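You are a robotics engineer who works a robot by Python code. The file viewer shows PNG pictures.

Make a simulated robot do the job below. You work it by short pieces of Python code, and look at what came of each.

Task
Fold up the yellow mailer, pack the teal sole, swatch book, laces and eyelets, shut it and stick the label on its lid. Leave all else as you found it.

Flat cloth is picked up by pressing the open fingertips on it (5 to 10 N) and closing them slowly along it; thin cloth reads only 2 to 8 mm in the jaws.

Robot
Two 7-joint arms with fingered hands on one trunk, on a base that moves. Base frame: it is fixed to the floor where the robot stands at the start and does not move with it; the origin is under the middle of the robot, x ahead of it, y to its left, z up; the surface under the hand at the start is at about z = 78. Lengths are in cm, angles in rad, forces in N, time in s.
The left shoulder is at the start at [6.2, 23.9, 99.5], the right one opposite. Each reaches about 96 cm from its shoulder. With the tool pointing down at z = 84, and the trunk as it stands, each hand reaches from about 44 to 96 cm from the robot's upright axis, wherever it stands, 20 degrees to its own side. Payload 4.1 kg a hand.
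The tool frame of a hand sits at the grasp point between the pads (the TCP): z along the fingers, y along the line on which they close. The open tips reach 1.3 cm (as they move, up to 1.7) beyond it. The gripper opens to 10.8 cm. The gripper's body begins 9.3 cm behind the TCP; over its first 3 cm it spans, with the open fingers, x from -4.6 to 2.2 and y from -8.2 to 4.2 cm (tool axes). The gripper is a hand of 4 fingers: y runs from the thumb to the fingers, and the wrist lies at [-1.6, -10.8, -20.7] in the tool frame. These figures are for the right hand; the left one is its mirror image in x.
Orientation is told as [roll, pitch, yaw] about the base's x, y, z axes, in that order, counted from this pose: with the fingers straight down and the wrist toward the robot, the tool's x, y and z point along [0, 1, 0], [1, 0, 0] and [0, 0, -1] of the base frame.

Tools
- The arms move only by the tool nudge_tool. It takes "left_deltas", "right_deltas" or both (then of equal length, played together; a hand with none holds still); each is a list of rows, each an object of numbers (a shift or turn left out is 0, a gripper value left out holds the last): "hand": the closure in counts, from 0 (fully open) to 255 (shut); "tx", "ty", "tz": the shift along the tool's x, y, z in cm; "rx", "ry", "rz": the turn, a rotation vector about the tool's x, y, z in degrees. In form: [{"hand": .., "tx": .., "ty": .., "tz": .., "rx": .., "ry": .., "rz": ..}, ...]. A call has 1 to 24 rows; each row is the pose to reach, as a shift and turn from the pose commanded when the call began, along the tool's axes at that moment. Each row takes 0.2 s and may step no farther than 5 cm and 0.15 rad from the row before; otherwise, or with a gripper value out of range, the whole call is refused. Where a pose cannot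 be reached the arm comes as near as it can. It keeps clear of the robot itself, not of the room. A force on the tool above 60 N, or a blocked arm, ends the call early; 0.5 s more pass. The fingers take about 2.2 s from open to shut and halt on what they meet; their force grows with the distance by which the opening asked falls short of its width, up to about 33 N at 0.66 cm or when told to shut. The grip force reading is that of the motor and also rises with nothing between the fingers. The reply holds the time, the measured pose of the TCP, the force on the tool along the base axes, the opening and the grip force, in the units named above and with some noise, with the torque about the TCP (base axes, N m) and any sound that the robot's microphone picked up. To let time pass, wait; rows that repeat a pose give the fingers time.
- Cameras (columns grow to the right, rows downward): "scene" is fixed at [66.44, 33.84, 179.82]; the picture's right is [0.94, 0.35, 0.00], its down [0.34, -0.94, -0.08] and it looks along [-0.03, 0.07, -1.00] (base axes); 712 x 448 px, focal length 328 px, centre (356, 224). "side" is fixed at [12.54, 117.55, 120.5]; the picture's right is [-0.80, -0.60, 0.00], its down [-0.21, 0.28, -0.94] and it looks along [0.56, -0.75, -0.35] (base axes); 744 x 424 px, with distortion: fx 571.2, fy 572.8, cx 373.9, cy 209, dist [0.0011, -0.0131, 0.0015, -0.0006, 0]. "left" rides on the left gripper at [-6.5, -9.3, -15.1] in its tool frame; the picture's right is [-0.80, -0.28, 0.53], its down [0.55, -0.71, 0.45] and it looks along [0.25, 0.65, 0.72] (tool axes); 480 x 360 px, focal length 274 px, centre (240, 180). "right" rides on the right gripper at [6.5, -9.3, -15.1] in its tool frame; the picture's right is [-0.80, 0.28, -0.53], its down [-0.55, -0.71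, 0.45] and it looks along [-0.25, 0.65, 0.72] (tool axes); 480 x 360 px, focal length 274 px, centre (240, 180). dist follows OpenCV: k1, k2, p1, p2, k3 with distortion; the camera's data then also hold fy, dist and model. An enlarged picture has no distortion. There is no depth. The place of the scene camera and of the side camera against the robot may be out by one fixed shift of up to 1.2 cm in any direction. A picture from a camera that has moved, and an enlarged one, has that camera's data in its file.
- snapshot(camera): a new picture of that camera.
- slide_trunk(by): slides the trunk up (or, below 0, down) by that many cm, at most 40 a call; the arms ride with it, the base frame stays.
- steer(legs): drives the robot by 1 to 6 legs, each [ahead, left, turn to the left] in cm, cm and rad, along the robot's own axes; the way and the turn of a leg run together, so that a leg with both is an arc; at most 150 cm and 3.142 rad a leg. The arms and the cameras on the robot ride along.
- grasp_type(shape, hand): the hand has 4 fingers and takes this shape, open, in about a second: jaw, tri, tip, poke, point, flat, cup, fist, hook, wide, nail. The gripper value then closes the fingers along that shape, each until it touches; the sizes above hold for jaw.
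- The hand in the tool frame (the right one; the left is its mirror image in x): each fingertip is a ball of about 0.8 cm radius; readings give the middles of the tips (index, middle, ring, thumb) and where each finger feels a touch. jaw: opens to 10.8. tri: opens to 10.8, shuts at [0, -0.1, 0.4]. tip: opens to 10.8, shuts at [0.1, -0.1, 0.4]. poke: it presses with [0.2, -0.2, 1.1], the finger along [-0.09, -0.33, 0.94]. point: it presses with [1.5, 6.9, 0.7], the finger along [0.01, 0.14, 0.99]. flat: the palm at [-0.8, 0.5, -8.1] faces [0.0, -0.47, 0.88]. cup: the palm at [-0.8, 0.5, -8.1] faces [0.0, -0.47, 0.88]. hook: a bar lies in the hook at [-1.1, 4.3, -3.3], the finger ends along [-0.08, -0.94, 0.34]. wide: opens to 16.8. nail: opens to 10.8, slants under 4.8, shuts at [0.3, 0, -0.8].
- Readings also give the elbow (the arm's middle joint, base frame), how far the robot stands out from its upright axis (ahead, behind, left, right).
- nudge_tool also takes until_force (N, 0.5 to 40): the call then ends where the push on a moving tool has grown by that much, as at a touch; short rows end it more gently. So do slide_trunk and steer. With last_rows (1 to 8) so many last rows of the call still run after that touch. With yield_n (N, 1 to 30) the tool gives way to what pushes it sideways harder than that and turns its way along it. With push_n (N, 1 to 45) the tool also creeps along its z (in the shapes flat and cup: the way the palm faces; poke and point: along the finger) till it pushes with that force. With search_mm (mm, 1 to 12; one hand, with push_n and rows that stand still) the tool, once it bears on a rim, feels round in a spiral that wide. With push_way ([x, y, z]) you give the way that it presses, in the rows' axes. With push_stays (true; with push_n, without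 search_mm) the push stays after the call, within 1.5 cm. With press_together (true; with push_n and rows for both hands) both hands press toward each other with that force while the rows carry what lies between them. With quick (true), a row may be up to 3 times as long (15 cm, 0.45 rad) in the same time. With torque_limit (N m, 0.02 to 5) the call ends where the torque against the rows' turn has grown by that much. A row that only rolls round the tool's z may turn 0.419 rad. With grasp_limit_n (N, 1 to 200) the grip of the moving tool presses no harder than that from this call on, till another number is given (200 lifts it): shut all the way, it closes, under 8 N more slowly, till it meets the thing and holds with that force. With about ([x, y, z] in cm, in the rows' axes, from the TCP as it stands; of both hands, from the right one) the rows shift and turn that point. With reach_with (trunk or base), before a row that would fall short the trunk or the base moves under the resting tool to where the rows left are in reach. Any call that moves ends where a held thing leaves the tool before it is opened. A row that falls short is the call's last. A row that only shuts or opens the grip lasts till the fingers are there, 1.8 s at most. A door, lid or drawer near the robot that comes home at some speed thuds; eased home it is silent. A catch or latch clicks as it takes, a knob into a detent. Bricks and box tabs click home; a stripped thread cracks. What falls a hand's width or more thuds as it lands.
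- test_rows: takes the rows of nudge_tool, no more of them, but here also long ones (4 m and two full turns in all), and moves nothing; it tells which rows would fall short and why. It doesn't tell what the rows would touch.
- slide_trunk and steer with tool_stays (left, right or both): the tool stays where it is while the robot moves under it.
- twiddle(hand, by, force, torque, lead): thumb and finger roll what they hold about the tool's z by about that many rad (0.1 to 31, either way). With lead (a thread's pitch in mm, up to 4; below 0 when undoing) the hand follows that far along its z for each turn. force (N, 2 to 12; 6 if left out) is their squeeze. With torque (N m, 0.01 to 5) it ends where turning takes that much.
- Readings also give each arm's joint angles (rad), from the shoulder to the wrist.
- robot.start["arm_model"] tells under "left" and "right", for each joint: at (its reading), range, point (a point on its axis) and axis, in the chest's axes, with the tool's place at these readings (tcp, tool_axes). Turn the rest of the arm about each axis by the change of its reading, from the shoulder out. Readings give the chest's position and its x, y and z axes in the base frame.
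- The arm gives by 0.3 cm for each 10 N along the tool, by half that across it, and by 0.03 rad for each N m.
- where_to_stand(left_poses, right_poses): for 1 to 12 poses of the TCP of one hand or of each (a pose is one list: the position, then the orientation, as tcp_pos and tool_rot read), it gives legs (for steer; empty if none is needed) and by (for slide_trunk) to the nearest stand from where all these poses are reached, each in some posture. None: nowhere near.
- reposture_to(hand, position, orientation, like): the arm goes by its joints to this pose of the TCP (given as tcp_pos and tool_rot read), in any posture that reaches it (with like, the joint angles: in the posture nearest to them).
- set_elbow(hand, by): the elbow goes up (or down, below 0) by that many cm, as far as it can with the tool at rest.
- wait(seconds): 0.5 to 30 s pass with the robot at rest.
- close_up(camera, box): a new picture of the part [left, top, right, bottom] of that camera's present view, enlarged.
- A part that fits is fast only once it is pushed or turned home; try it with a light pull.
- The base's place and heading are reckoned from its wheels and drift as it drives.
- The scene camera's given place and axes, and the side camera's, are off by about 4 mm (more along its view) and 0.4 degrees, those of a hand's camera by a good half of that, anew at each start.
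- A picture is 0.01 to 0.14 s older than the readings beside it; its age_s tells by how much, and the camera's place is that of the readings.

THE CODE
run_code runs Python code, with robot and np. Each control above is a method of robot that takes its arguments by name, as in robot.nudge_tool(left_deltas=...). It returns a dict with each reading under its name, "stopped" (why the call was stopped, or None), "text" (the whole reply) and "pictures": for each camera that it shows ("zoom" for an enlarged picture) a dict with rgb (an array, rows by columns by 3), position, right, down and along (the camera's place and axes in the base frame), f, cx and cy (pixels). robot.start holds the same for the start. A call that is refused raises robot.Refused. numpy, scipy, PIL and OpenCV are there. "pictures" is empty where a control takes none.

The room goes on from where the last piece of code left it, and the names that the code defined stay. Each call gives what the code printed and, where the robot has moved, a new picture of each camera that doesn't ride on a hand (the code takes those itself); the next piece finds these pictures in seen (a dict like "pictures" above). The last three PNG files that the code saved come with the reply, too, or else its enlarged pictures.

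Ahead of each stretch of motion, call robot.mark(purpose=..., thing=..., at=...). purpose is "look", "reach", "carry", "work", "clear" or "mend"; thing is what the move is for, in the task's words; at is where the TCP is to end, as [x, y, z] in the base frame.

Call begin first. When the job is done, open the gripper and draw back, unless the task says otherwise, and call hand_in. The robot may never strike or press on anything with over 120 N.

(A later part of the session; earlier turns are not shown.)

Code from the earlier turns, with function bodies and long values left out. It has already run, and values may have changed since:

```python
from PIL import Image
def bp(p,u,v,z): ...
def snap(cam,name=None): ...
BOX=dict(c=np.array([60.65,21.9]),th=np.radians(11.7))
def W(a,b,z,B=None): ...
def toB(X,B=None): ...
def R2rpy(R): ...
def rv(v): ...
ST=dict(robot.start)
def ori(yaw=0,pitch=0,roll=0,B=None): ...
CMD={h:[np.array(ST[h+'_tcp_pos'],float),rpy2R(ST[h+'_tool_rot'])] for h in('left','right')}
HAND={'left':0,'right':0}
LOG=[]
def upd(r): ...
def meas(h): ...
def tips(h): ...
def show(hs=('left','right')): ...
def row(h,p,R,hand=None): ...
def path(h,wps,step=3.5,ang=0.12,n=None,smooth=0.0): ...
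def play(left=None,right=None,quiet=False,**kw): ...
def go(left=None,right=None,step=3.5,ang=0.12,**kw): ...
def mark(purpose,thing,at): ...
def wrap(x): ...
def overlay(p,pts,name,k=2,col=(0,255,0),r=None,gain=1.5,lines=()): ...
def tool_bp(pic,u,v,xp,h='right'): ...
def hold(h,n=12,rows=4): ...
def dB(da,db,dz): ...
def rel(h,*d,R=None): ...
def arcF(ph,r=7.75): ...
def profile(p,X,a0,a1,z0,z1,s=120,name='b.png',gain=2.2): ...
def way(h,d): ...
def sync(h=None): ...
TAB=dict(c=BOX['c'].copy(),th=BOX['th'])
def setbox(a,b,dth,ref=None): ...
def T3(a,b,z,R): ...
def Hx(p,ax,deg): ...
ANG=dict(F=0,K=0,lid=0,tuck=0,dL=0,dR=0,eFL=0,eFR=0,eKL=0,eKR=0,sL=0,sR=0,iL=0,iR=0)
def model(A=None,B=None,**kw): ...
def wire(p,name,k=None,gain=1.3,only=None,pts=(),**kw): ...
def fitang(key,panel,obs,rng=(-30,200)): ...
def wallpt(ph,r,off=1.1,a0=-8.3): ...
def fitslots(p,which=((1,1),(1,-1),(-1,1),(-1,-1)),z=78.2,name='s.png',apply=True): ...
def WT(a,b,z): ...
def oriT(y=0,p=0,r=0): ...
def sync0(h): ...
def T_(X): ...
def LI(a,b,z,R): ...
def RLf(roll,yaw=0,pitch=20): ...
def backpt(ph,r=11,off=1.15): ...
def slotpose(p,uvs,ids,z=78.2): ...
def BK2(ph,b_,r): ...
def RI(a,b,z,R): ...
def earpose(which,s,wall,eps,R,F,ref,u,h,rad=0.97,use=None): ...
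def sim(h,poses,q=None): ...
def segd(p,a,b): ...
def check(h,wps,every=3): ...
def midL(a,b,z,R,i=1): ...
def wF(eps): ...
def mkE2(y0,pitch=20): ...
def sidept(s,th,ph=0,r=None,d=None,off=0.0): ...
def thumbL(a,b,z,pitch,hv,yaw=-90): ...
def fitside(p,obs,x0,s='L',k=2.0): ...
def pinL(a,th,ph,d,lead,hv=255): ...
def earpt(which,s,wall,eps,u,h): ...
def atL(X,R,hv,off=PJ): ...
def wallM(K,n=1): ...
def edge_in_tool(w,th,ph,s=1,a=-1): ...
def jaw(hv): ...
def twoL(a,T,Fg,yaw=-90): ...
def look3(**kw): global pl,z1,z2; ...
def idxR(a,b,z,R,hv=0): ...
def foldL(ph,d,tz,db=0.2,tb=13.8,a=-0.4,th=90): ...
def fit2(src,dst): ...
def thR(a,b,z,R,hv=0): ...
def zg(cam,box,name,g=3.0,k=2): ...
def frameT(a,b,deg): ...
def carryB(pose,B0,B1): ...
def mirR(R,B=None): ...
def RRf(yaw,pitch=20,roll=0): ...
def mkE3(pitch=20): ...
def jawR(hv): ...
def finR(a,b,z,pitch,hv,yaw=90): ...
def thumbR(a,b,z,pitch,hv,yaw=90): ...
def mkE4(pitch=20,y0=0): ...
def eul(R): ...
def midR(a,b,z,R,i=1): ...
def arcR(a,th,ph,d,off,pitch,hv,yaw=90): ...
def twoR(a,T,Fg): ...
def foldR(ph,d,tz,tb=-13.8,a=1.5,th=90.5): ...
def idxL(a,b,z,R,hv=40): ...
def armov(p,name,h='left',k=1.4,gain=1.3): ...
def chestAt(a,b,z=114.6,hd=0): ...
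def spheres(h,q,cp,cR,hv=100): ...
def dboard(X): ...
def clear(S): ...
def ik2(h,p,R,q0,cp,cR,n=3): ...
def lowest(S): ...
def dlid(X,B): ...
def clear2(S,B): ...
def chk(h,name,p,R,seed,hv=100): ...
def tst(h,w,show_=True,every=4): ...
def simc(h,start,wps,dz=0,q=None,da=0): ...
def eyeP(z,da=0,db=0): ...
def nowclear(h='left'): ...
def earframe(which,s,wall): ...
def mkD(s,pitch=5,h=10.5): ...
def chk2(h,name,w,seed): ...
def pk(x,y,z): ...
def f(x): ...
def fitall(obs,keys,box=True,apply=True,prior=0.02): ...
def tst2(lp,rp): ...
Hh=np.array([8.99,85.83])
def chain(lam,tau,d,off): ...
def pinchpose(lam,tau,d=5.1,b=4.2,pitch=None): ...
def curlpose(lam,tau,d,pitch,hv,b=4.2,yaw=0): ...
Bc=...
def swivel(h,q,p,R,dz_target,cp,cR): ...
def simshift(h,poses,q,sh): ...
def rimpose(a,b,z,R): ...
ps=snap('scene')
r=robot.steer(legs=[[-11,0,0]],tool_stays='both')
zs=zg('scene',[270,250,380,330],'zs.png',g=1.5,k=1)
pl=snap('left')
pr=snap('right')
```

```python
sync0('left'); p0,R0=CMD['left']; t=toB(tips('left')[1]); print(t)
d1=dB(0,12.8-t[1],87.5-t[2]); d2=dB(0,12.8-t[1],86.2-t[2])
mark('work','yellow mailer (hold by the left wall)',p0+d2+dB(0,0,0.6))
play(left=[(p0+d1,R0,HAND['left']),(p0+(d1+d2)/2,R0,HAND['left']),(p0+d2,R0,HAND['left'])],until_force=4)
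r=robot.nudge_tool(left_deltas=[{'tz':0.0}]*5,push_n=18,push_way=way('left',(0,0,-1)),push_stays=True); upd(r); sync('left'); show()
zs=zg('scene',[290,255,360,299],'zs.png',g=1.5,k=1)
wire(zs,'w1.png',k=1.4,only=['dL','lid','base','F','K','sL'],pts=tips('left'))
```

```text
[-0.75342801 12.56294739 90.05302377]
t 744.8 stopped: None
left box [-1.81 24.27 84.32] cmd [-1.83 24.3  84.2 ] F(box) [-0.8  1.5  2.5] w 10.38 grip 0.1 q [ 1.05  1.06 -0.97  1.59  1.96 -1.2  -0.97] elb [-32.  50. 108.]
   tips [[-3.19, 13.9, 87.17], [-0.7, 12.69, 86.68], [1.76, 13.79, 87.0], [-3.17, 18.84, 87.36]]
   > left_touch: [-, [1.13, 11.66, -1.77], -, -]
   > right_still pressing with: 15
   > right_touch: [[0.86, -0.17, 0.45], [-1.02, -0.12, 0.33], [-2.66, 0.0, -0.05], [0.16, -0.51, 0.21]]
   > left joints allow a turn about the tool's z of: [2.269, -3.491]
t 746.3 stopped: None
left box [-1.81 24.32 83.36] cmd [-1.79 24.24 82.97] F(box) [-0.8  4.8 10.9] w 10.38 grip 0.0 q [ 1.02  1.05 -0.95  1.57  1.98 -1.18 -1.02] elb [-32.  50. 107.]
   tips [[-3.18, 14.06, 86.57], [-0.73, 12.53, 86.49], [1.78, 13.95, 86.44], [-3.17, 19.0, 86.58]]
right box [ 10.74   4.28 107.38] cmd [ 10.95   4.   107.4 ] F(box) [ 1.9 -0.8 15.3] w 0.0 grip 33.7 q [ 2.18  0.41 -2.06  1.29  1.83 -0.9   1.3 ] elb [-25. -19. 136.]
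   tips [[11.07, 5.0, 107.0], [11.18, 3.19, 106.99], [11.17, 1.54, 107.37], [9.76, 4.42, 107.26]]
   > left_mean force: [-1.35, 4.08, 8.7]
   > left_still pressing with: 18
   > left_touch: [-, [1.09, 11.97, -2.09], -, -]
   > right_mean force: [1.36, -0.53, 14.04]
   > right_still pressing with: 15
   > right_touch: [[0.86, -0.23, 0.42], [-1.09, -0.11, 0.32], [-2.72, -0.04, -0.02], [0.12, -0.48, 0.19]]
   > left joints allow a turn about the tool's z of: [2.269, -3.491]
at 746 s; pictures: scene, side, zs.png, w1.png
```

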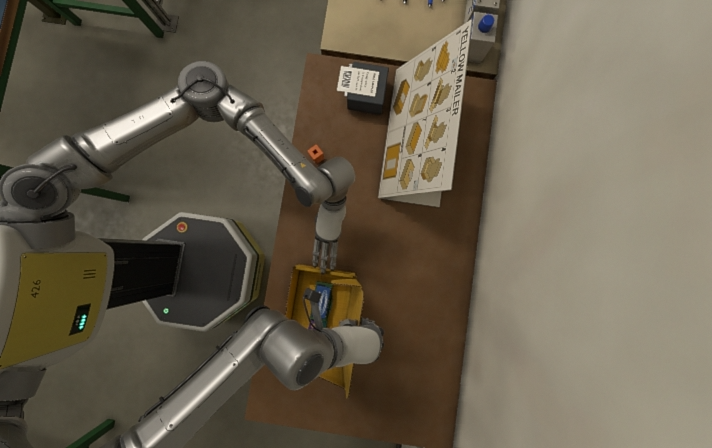

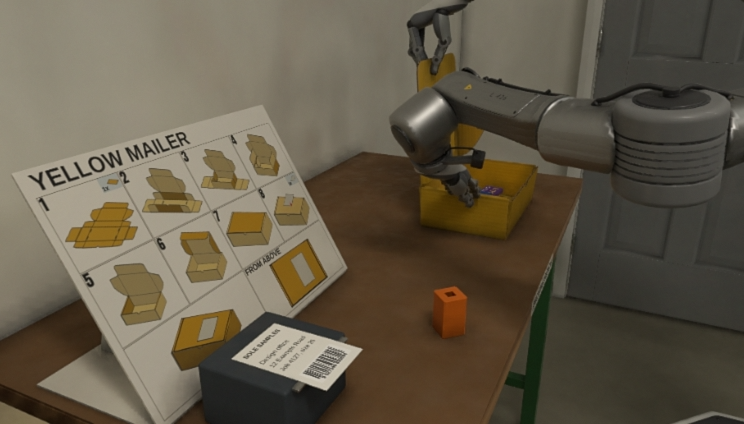

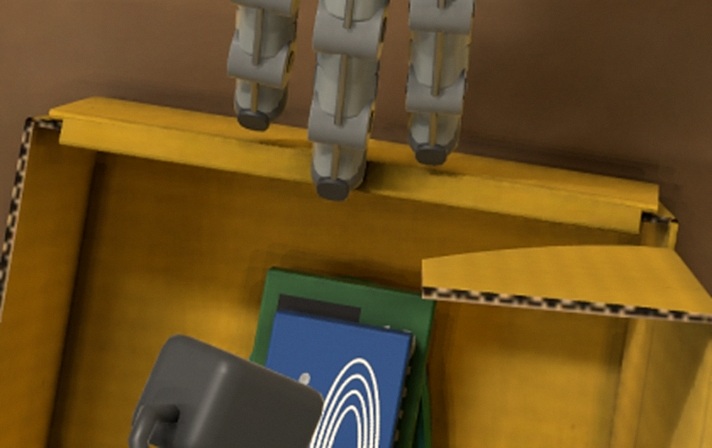

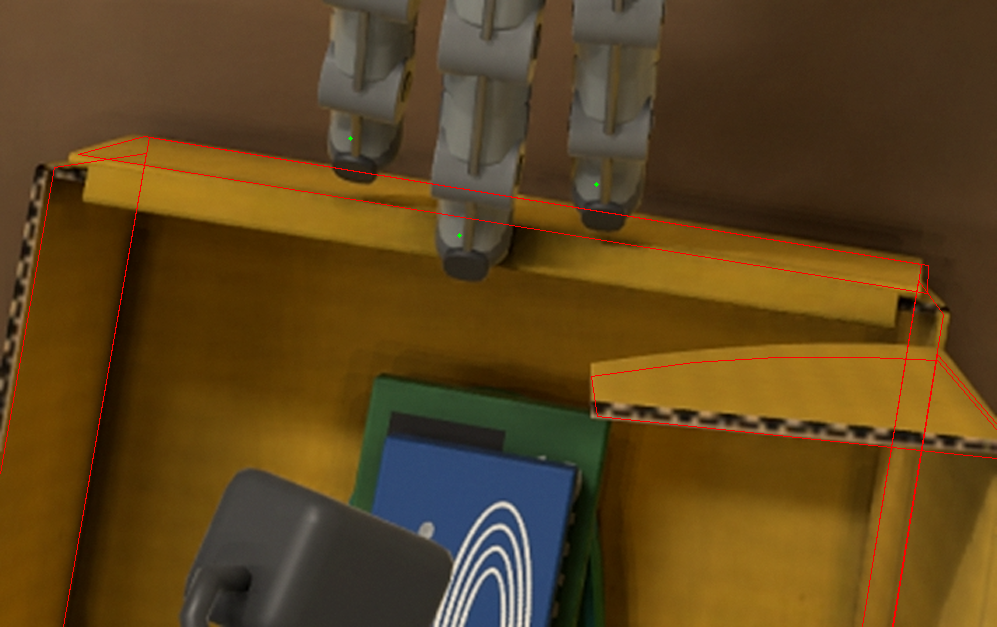

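```python
sync('right')
def pre(w,k):
    x=toB(w[0]); v=np.array([Hh[0]-x[0],0,Hh[1]-x[2]]); return (w[0]+dB(*(k*v/np.linalg.norm(v))),w[1],w[2])
A=[pre(pinchpose(l,t,5.15),k) for l,t,k in[(92.5,10,.55),(90.5,22,.55),(88.5,36,.4),(86.5,50,.25),(85,64,.15)]]
print(toB(CMD['right'][0]))
r=robot.test_rows(right_deltas=[row('right',x[0],x[1]) for x in A+Bc]); print(r['text'].split('\n')[0])
if 'short' not in r['text'].split('\n')[0]:
    mark('work','yellow mailer (fold the tuck)',A[-1][0])
    go(right=A,step=1.5,ang=0.085); show()
    pl=snap('left'); wire(pl,'w2.png',only=['dL','dR','lid','base','F','K','tuck'],lid=180-86-85,tuck=64)
    zs=zg('scene',[270,255,380,375],'zs.png',g=1.5,k=1)
    zd=zg('side',[380,20,590,250],'zd.png',g=1.5,k=1); wire(zd,'zd.png',k=1.2,only=['lid','tuck'],lid=180-86-85,tuck=64)
```

```text
[ 10.69996943   4.29023343 106.84338855]
every row is in reach
t 749.8 stopped: None
right box [  2.55   4.1  104.16] cmd [  2.89   4.2  104.15] F(box) [-1.1 -5.1  8.1] w 0.0 grip 33.3 q [ 1.86  0.4  -2.17  1.91  0.03 -1.9   2.46] elb [-19. -23. 124.]
   tips [[3.29, 5.02, 104.46], [3.0, 3.19, 104.66], [2.73, 1.27, 104.78], [2.33, 4.14, 103.52]]
   > left_still pressing with: 18
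   > left_touch: [-, [0.93, 11.93, -1.69], -, -]
   > right_touch: [[0.92, 0.1, 0.53], [-0.81, 0.15, 0.28], [-2.79, 0.02, -0.06], [0.13, -0.18, 0.22]]
   > right joints allow a turn about the tool's z of: [0.349, -3.142]
t 749.8 stopped: None
left box [-1.55 24.22 83.44] cmd [-1.79 24.24 82.97] F(box) [-1.3  3.7 19.2] w 10.38 grip 0.0 q [ 1.01  1.05 -0.94  1.56  2.   -1.18 -1.04] elb [-32.  50. 107.]
   tips [[-2.96, 14.06, 86.94], [-0.52, 13.08, 86.08], [2.0, 13.94, 86.84], [-2.94, 18.99, 86.81]]
right box [  2.55   4.1  104.16] cmd [  2.89   4.2  104.15] F(box) [-1.1 -5.1  8.1] w 0.0 grip 33.3 q [ 1.86  0.4  -2.17  1.91  0.03 -1.9   2.46] elb [-19. -23. 124.]
   tips [[3.29, 5.02, 104.46], [3.0, 3.19, 104.66], [2.73, 1.27, 104.78], [2.33, 4.14, 103.52]]
   > left_still pressing with: 18
   > left_touch: [-, [0.93, 11.93, -1.69], -, -]
   > right_touch: [[0.92, 0.1, 0.53], [-0.81, 0.15, 0.28], [-2.79, 0.02, -0.06], [0.13, -0.18, 0.22]]
   > right joints allow a turn about the tool's z of: [0.349, -3.142]
at 750 s; pictures: scene, side, w2.png, zs.png, zd.png
```

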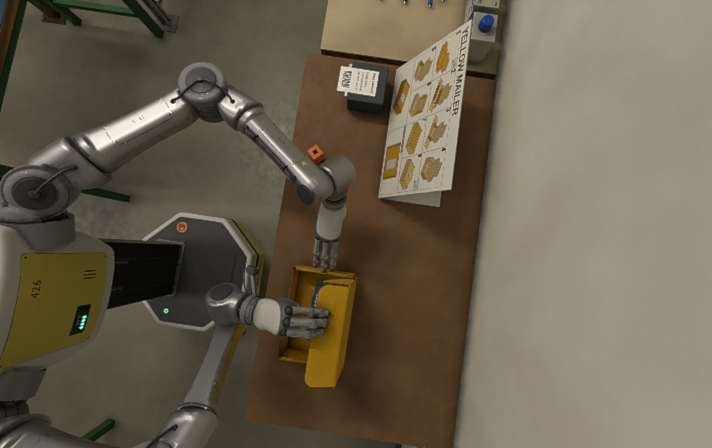

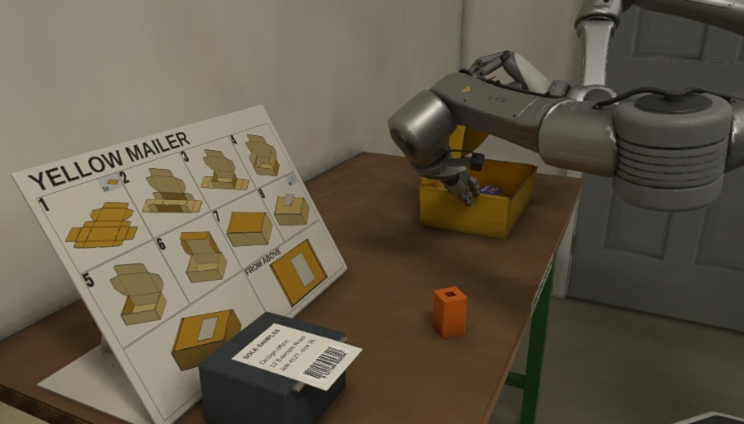

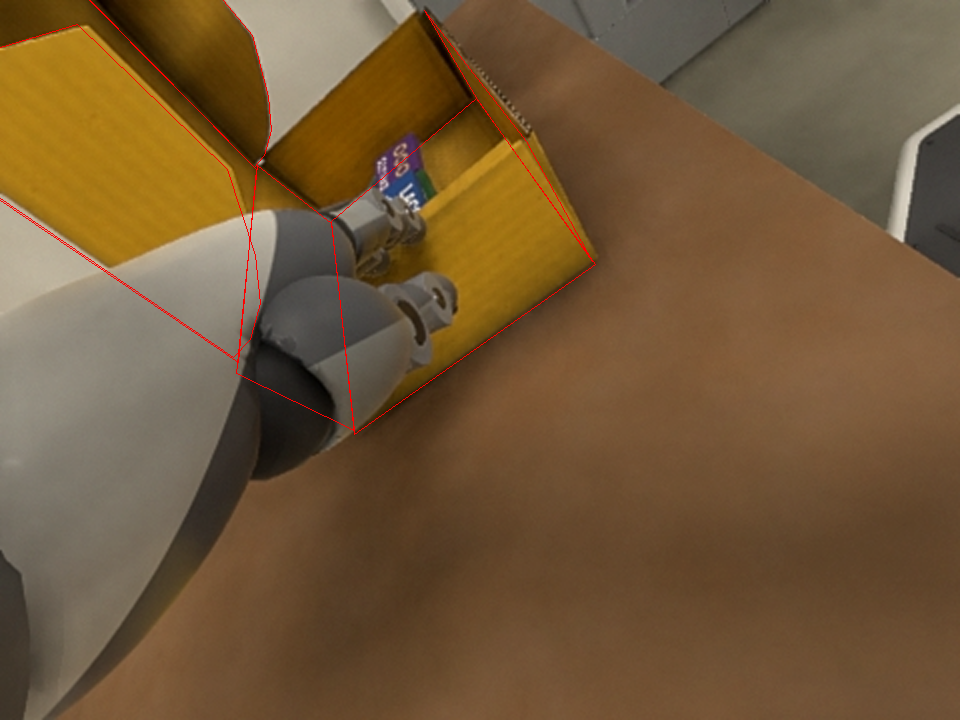

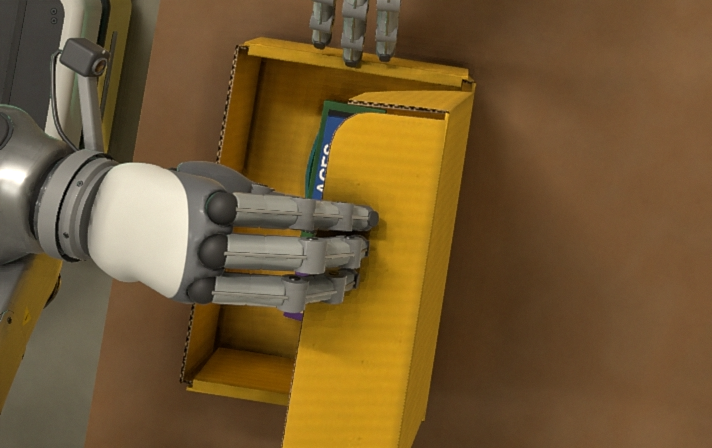

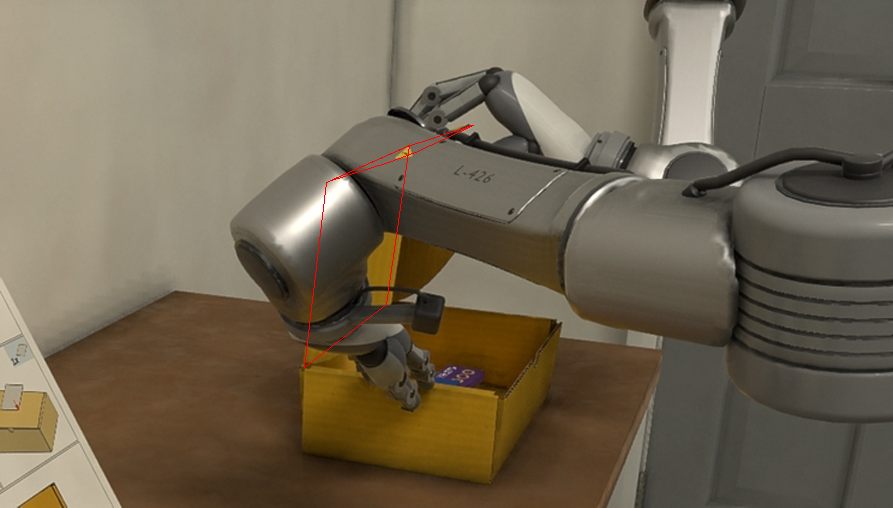

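```python
z1=zg('scene',[300,255,350,286],'z1.png',g=1.5,k=1.3)
z2=zg('side',[430,160,520,225],'z2.png',g=1.8,k=1.3)
print(ST['left_fingertips'],ST['left_torque'],np.degrees(R2rpy(meas('left')[1])))
zs=zg('scene',[270,260,380,395],'zs.png',g=1.5,k=1)
wire(zs,'zs.png',k=1.6,only=['lid','tuck','dL','F','base'],lid=180-86-85,tuck=64,pts=tips('right'))
```

```text
[[-1.36, 10.39, -2.76], [1.08, 11.3, -1.81], [3.6, 10.49, -2.61], [-1.35, 5.46, -2.99]] [-2.23, -0.64, -0.02] [  0.51566202  -4.1825919  -79.18276729]
at 750 s; pictures: z1.png, z2.png, zs.png
```

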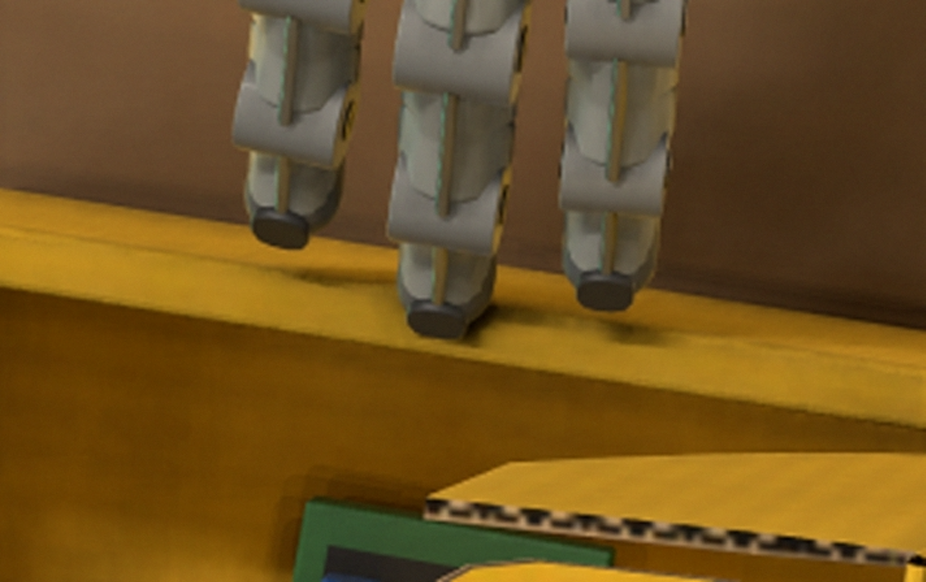

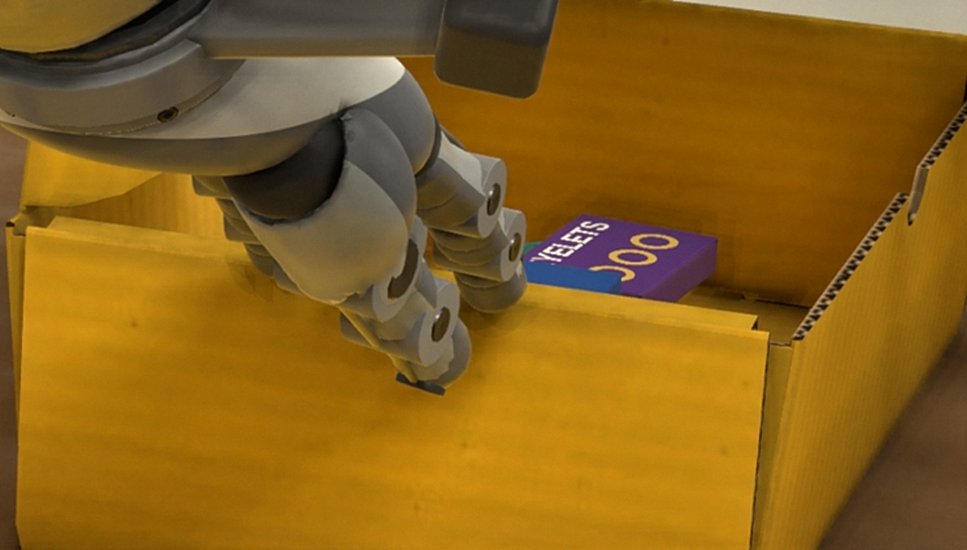

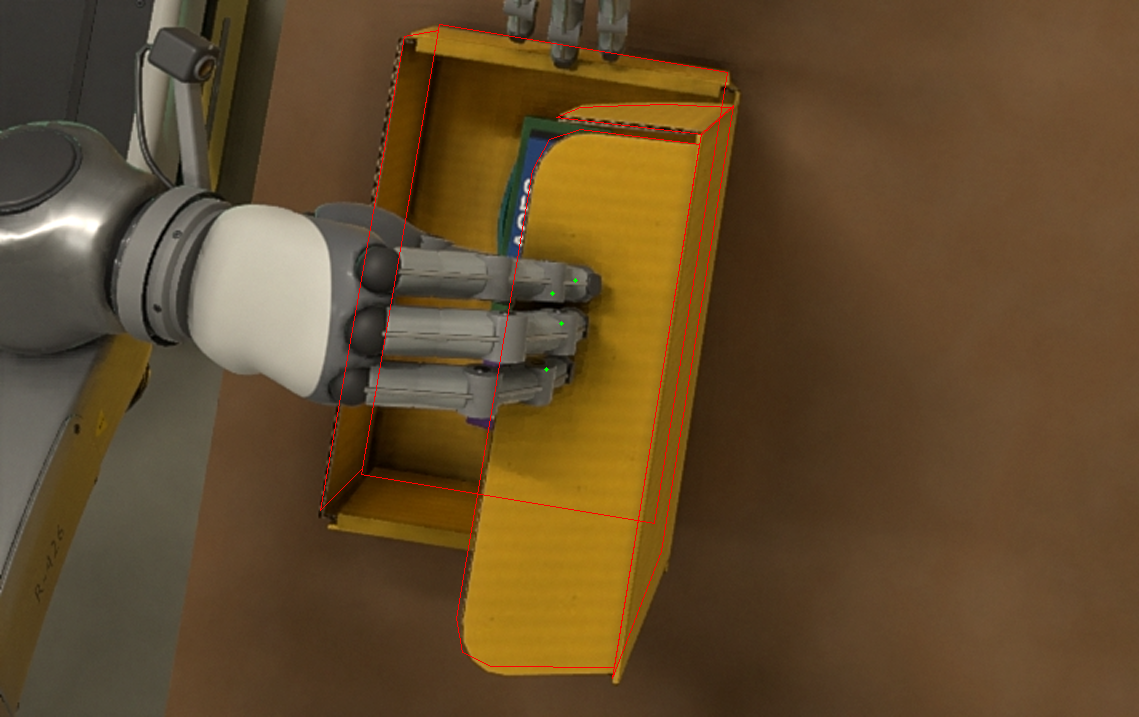

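```python
print(ST['right_fingertips'])
B1=[curlpose(*x) for x in[(83,68,4.85,67,228),(79,73,4.7,63,190),(73,78,4.5,58,150),(65,83,4.25,53,140),(55,88,4.0,47,140),(45,93,3.75,42,140)]]
r=robot.test_rows(right_deltas=[row('right',x[0],x[1]) for x in B1]); print(r['text'].split('\n')[0])
if 'short' not in r['text'].split('\n')[0]:
    pp=path('right',B1[:3],n=8); 
    sc=CMD['right']; hh=HAND['right']; CMD['right']=[pp[-1][0],pp[-1][1]]; HAND['right']=pp[-1][2]; pp+=path('right',B1[3:],step=1.4); CMD['right']=sc; HAND['right']=hh
    print(len(pp),[round(x[2]) for x in pp])
    mark('work','yellow mailer (shut the lid)',B1[-1][0])
    play(right=pp); show(['left'])
    kw=dict(lid=180-86-45,tuck=93)
    pl=snap('left'); wire(pl,'w2.png',only=['dL','dR','lid','base','F','K','tuck'],**kw)
    zs=zg('scene',[265,255,375,375],'zs.png',g=1.5,k=1); wire(zs,'zs.png',k=1.6,only=['lid','tuck','F','base'],pts=tips('right'),**kw)
    zd=zg('side',[400,90,570,250],'zd.png',g=1.5,k=1); wire(zd,'zd.png',k=1.4,only=['lid','tuck'],**kw)
```

```text
[[0.93, 0.54, 0.56], [-0.9, 0.64, 0.26], [-2.83, 0.67, 0.0], [0.03, -0.68, 0.03]]
every row is in reach
15 [240, 226, 212, 198, 185, 173, 162, 150, 146, 141, 140, 140, 140, 140, 140]
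t 753.4 stopped: None
right box [-9.01  4.13 93.6 ] cmd [-8.52  4.2  93.44] F(box) [-5.  -2.1  4.3] w 4.67 grip 0.0 q [ 1.73  0.4  -2.02  2.22  0.26 -1.93  2.44] elb [-19. -24. 119.]
   tips [[-6.53, 4.91, 95.33], [-6.48, 3.08, 95.35], [-6.71, 1.34, 95.74], [-11.2, 3.81, 91.12]]
   > left_still pressing with: 18
   > left_touch: [-, [0.87, 12.15, -1.91], -, -]
   > right_touch: [[1.34, 3.04, 1.24], [-1.39, 2.91, 1.3], -, -]
   > right joints allow a turn about the tool's z of: [0.349, -3.84]
t 753.4 stopped: None
left box [-1.77 24.44 83.34] cmd [-1.79 24.24 82.97] F(box) [-1.1  9.8 17.6] w 10.38 grip 0.1 q [ 1.01  1.05 -0.94  1.56  1.99 -1.18 -1.04] elb [-32.  50. 107.]
   tips [[-3.17, 14.27, 86.8], [-0.58, 13.22, 86.22], [1.79, 14.16, 86.7], [-3.15, 19.2, 86.69]]
   > left_still pressing with: 18
   > left_touch: [-, [0.87, 12.15, -1.91], -, -]
   > right_touch: [[1.34, 3.04, 1.24], [-1.39, 2.91, 1.3], -, -]
   > right joints allow a turn about the tool's z of: [0.349, -3.84]
at 753 s; pictures: scene, side, w2.png, zs.png, zd.png
```

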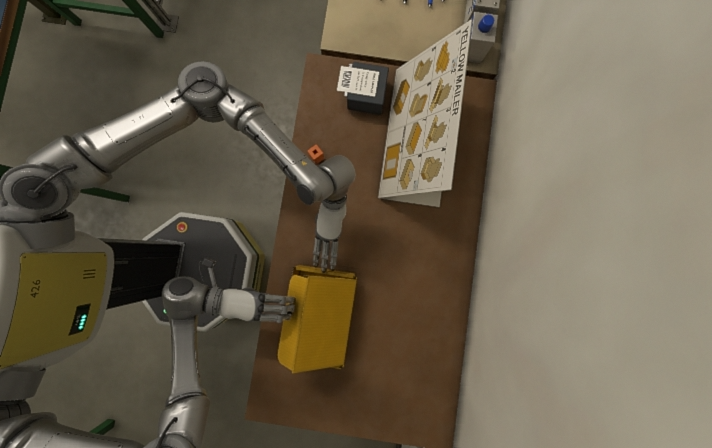

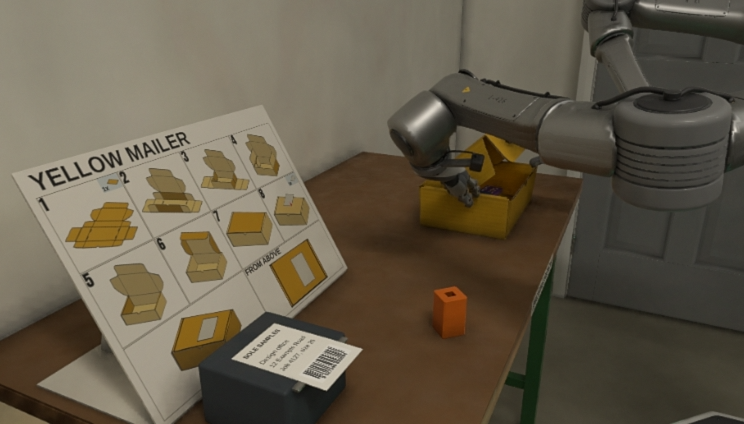

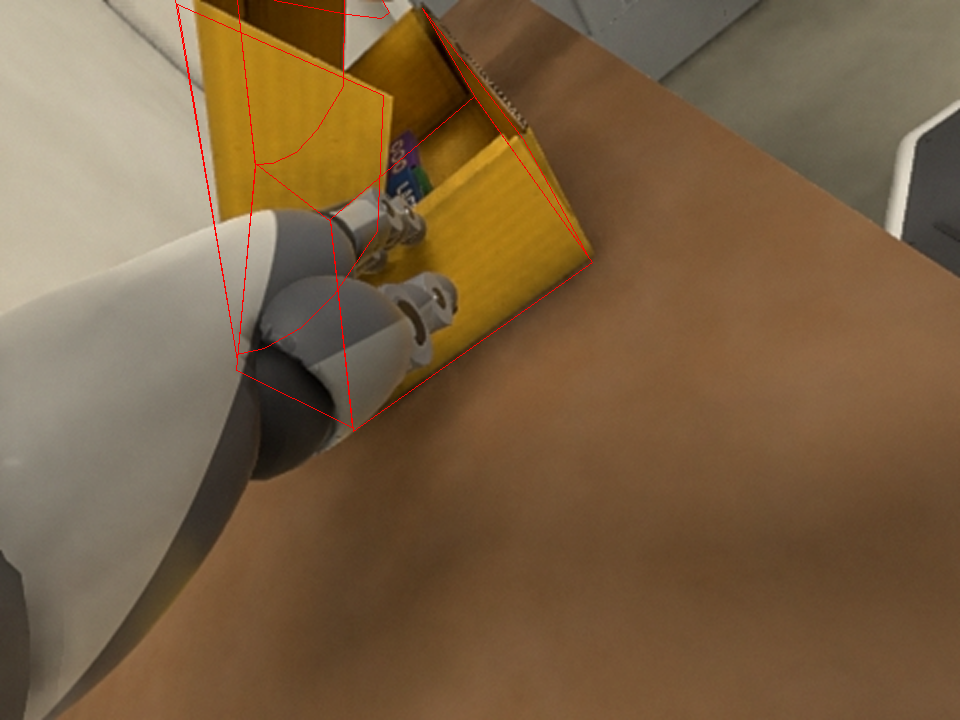

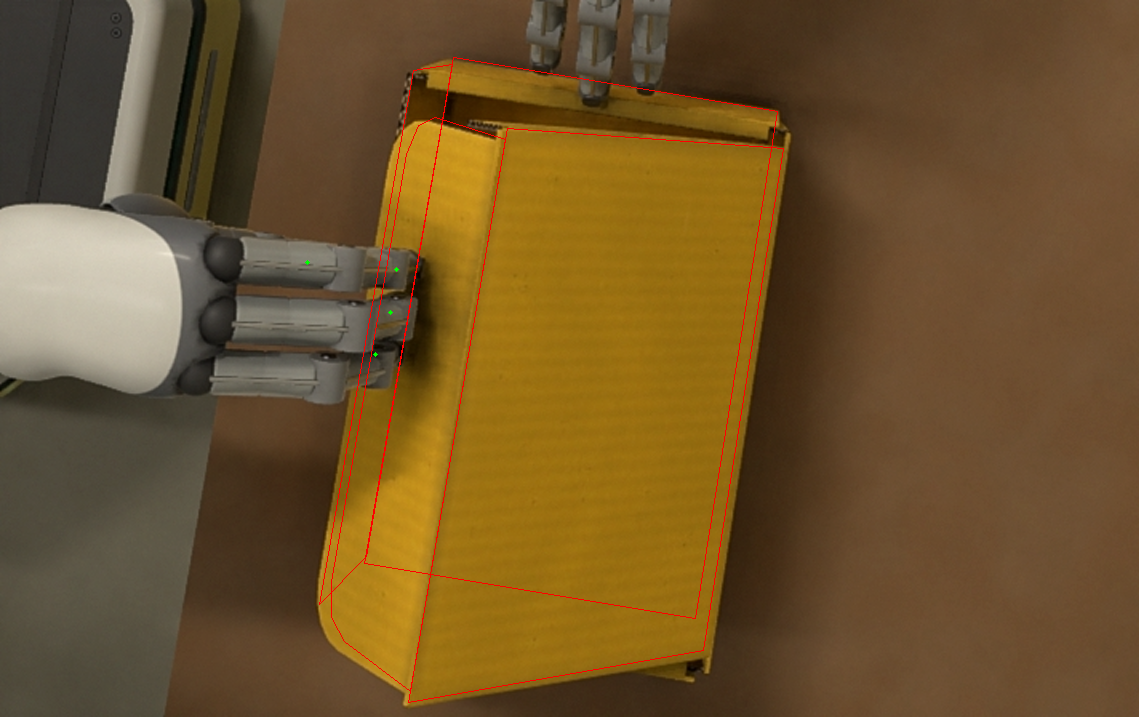

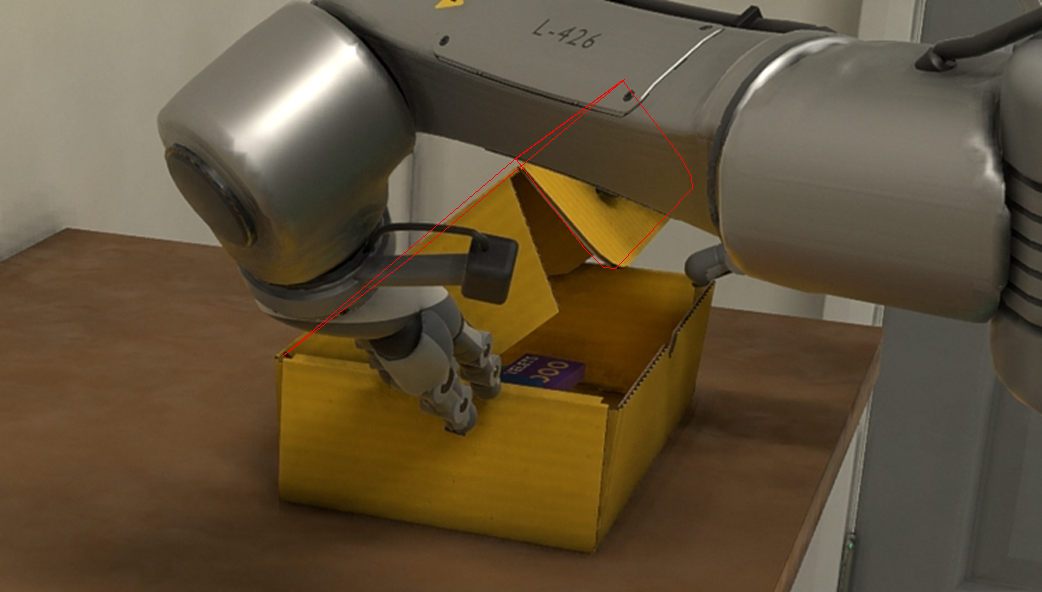

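```python
def curl2(lam,tau,d,pitch,off=1.08,ca=0.45):
    P=chain(lam,tau,d,off)[0]; R=ori(0,pitch); f=jawR(140)[1]
    return (W(P[0]+ca,4.2,P[1]-0.1)-R@f,R,140)
B2=[curl2(*x) for x in[(37,95.5,3.72,39),(28.5,100.5,3.47,35.5)]]
print([np.round(toB(x[0]),2) for x in B2],toB(CMD['right'][0]))
r=robot.test_rows(right_deltas=[row('right',x[0],x[1]) for x in B2]); print(r['text'].split('\n')[0])
def look(kw):
    global pl,zs,zd
    pl=snap('left'); wire(pl,'w2.png',only=['dL','lid','base','F','K','tuck'],**kw)
    zs=zg('scene',[265,255,375,375],'zs.png',g=1.5,k=1); wire(zs,'zs.png',k=1.6,only=['lid','tuck','F','base'],pts=tips('right'),**kw)
    zd=zg('side',[440,135,550,235],'zd.png',g=1.5,k=1); wire(zd,'zd.png',k=1.4,only=['lid','tuck'],**kw)
if 'short' not in r['text'].split('\n')[0]:
    mark('work','yellow mailer (shut the lid)',B2[-1][0])
    go(right=B2,step=1.2); show(['left'])
    look(dict(lid=180-86-28.5,tuck=100.5))
```

```text
[array([-9.34,  4.2 , 91.31]), array([-9.99,  4.2 , 89.08])] [-8.5201665   4.2        93.43800012]
every row is in reach
t 754.8 stopped: None
right box [-10.51   4.04  89.  ] cmd [-9.99  4.2  89.08] F(box) [-4.2 -0.8  2.1] w 4.61 grip 0.1 q [ 1.67  0.38 -2.03  2.22  0.3  -1.88  2.46] elb [-19. -24. 117.]
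   tips [[-7.73, 4.92, 90.29], [-7.65, 3.06, 90.48], [-7.96, 1.26, 90.86], [-12.99, 3.71, 86.81]]
   > left_still pressing with: 18
   > left_touch: [-, [1.09, 12.31, -2.13], -, -]
   > right_touch: [[1.13, 3.07, 1.26], -, -, -]
   > right joints allow a turn about the tool's z of: [0.524, -4.014]
t 754.8 stopped: None
left box [-1.67 24.26 83.06] cmd [-1.79 24.24 82.97] F(box) [-0.1  6.8 15.7] w 10.38 grip 0.1 q [ 1.01  1.05 -0.94  1.56  1.98 -1.17 -1.03] elb [-32.  50. 107.]
   tips [[-3.02, 14.06, 86.47], [-0.48, 12.84, 86.07], [1.94, 13.97, 86.36], [-3.02, 19.0, 86.38]]
   > left_still pressing with: 18
   > left_touch: [-, [1.09, 12.31, -2.13], -, -]
   > right_touch: [[1.13, 3.07, 1.26], -, -, -]
   > right joints allow a turn about the tool's z of: [0.524, -4.014]
at 755 s; pictures: scene, side, w2.png, zs.png, zd.png
```

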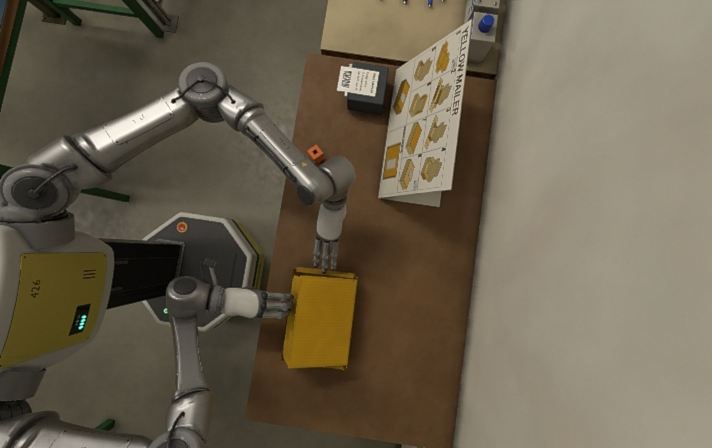

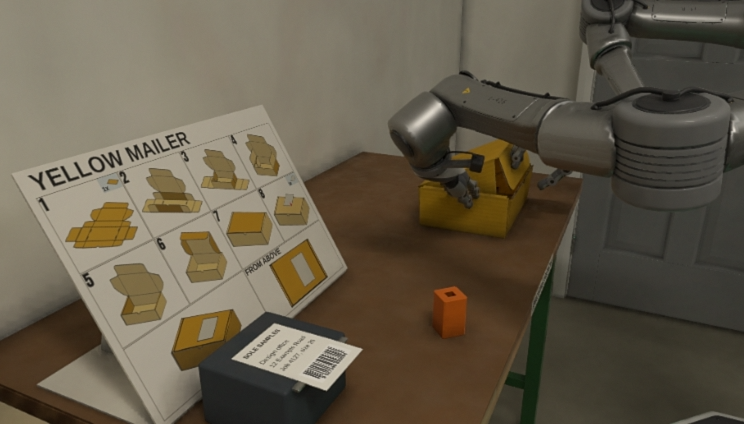

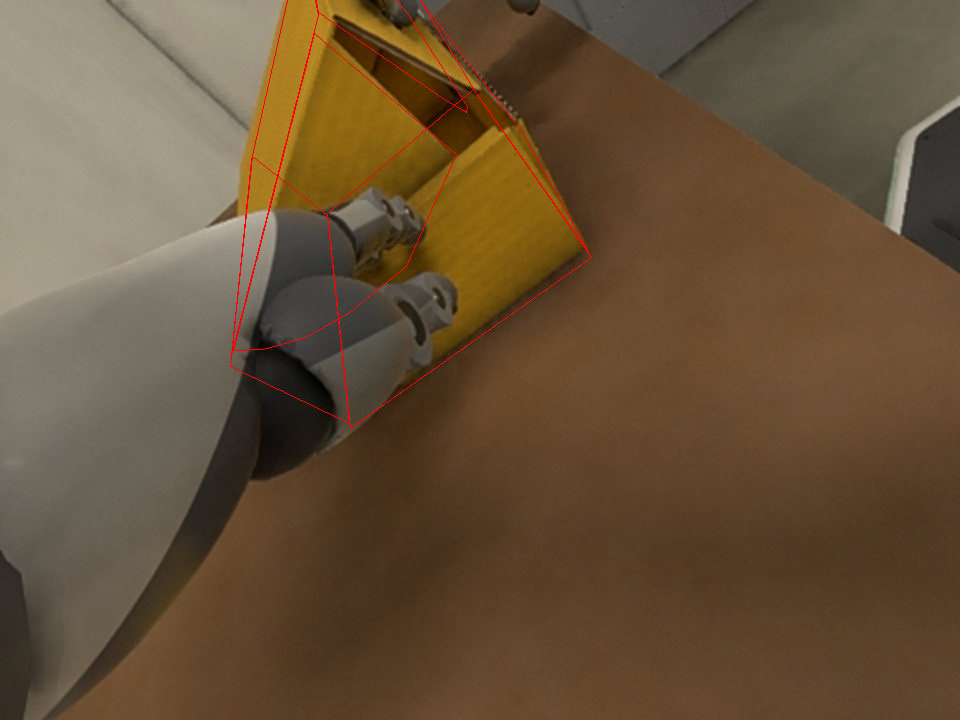

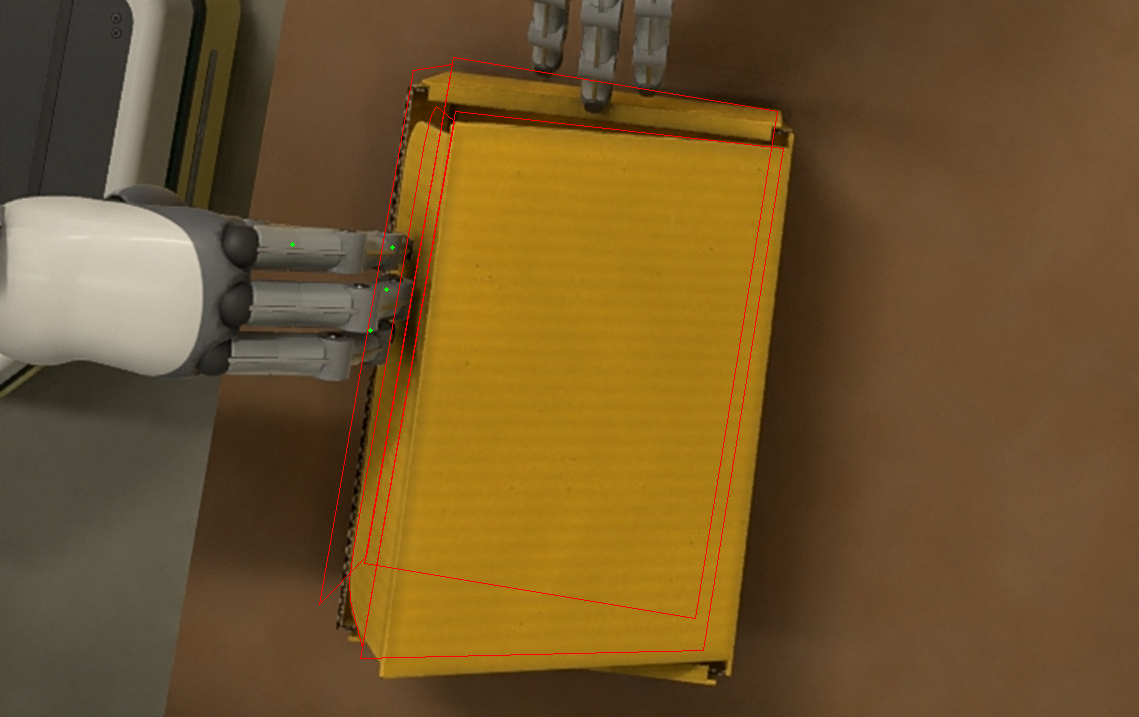

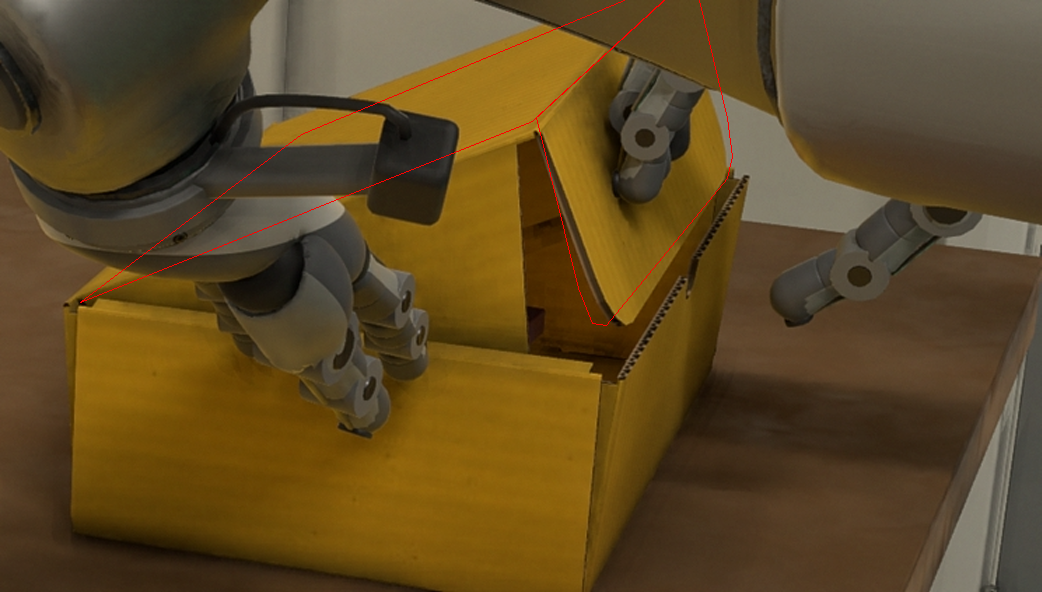

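```python
ANG['lid']=180-86-28; ANG['tuck']=92
s=1.6
obs=[(zs,'F',2,(412/s,87/s)),(zs,'F',3,(341/s,628/s)),(zs,'lid',2,(450/s,123/s)),(zs,'lid',3,(381/s,677/s)),(zs,'K',2,(792/s,131/s)),(zs,'K',3,(730/s,675/s)),
     (pl,'F',2,(518/2,122/2)),(pl,'tuck',1,(335/2,18/2)),(pl,'tuck',4,(480/2,91/2))]
B_old=dict(BOX)
fitall(obs,['lid','tuck','F','K'],prior=0.3)
print('lam',180-ANG['K']-ANG['lid'])
P=model(); print(np.round(toB(P['tuck']),2)[[1,4]],np.round(toB(P['F']),2)[2],np.round(toB(P['lid']),2)[1])
print(np.round(toB(tips('right')),2),np.round(toB(tips('left')),2))
z1=zg('scene',[275,262,325,372],'z1.png',g=1.5,k=2)
z2=zg('left',[150,0,290,90],'z2.png',g=1.8,k=2); wire(z2,'z2.png',only=['tuck','F','lid'],gain=1.8)
pr=snap('right'); wire(pr,'w3.png',only=['tuck','F','lid'],gain=1.6)
```

```text
shift [ 0.83 -0.45  2.82] {'lid': np.float64(67.2), 'tuck': np.float64(90.9), 'F': np.float64(84.2), 'K': np.float64(86.7)} res cm [-0.12  0.1   0.01 -0.04  0.06  0.14  0.08 -0.14 -0.17  0.06 -0.09 -0.11 -0.09  0.07 -0.11  0.08  0.06  0.03]
BOX [ 1.06 -8.83] 2.1
lam 26.065048759067693
[[-5.88 11.25 93.12]
 [-8.98  9.3  86.51]] [-9.24 12.5  85.81] [ 8.9  11.7  85.89]
[[ -8.29   5.78  90.29]
 [ -8.3    3.92  90.48]
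 [ -8.7    2.14  90.86]
 [-13.6    4.83  86.81]] [[-3.13 14.68 86.47]
 [-0.66 13.34 86.07]
 [ 1.82 14.34 86.36]
 [-2.89 19.61 86.38]]
at 755 s; pictures: z1.png, z2.png, w3.png
```

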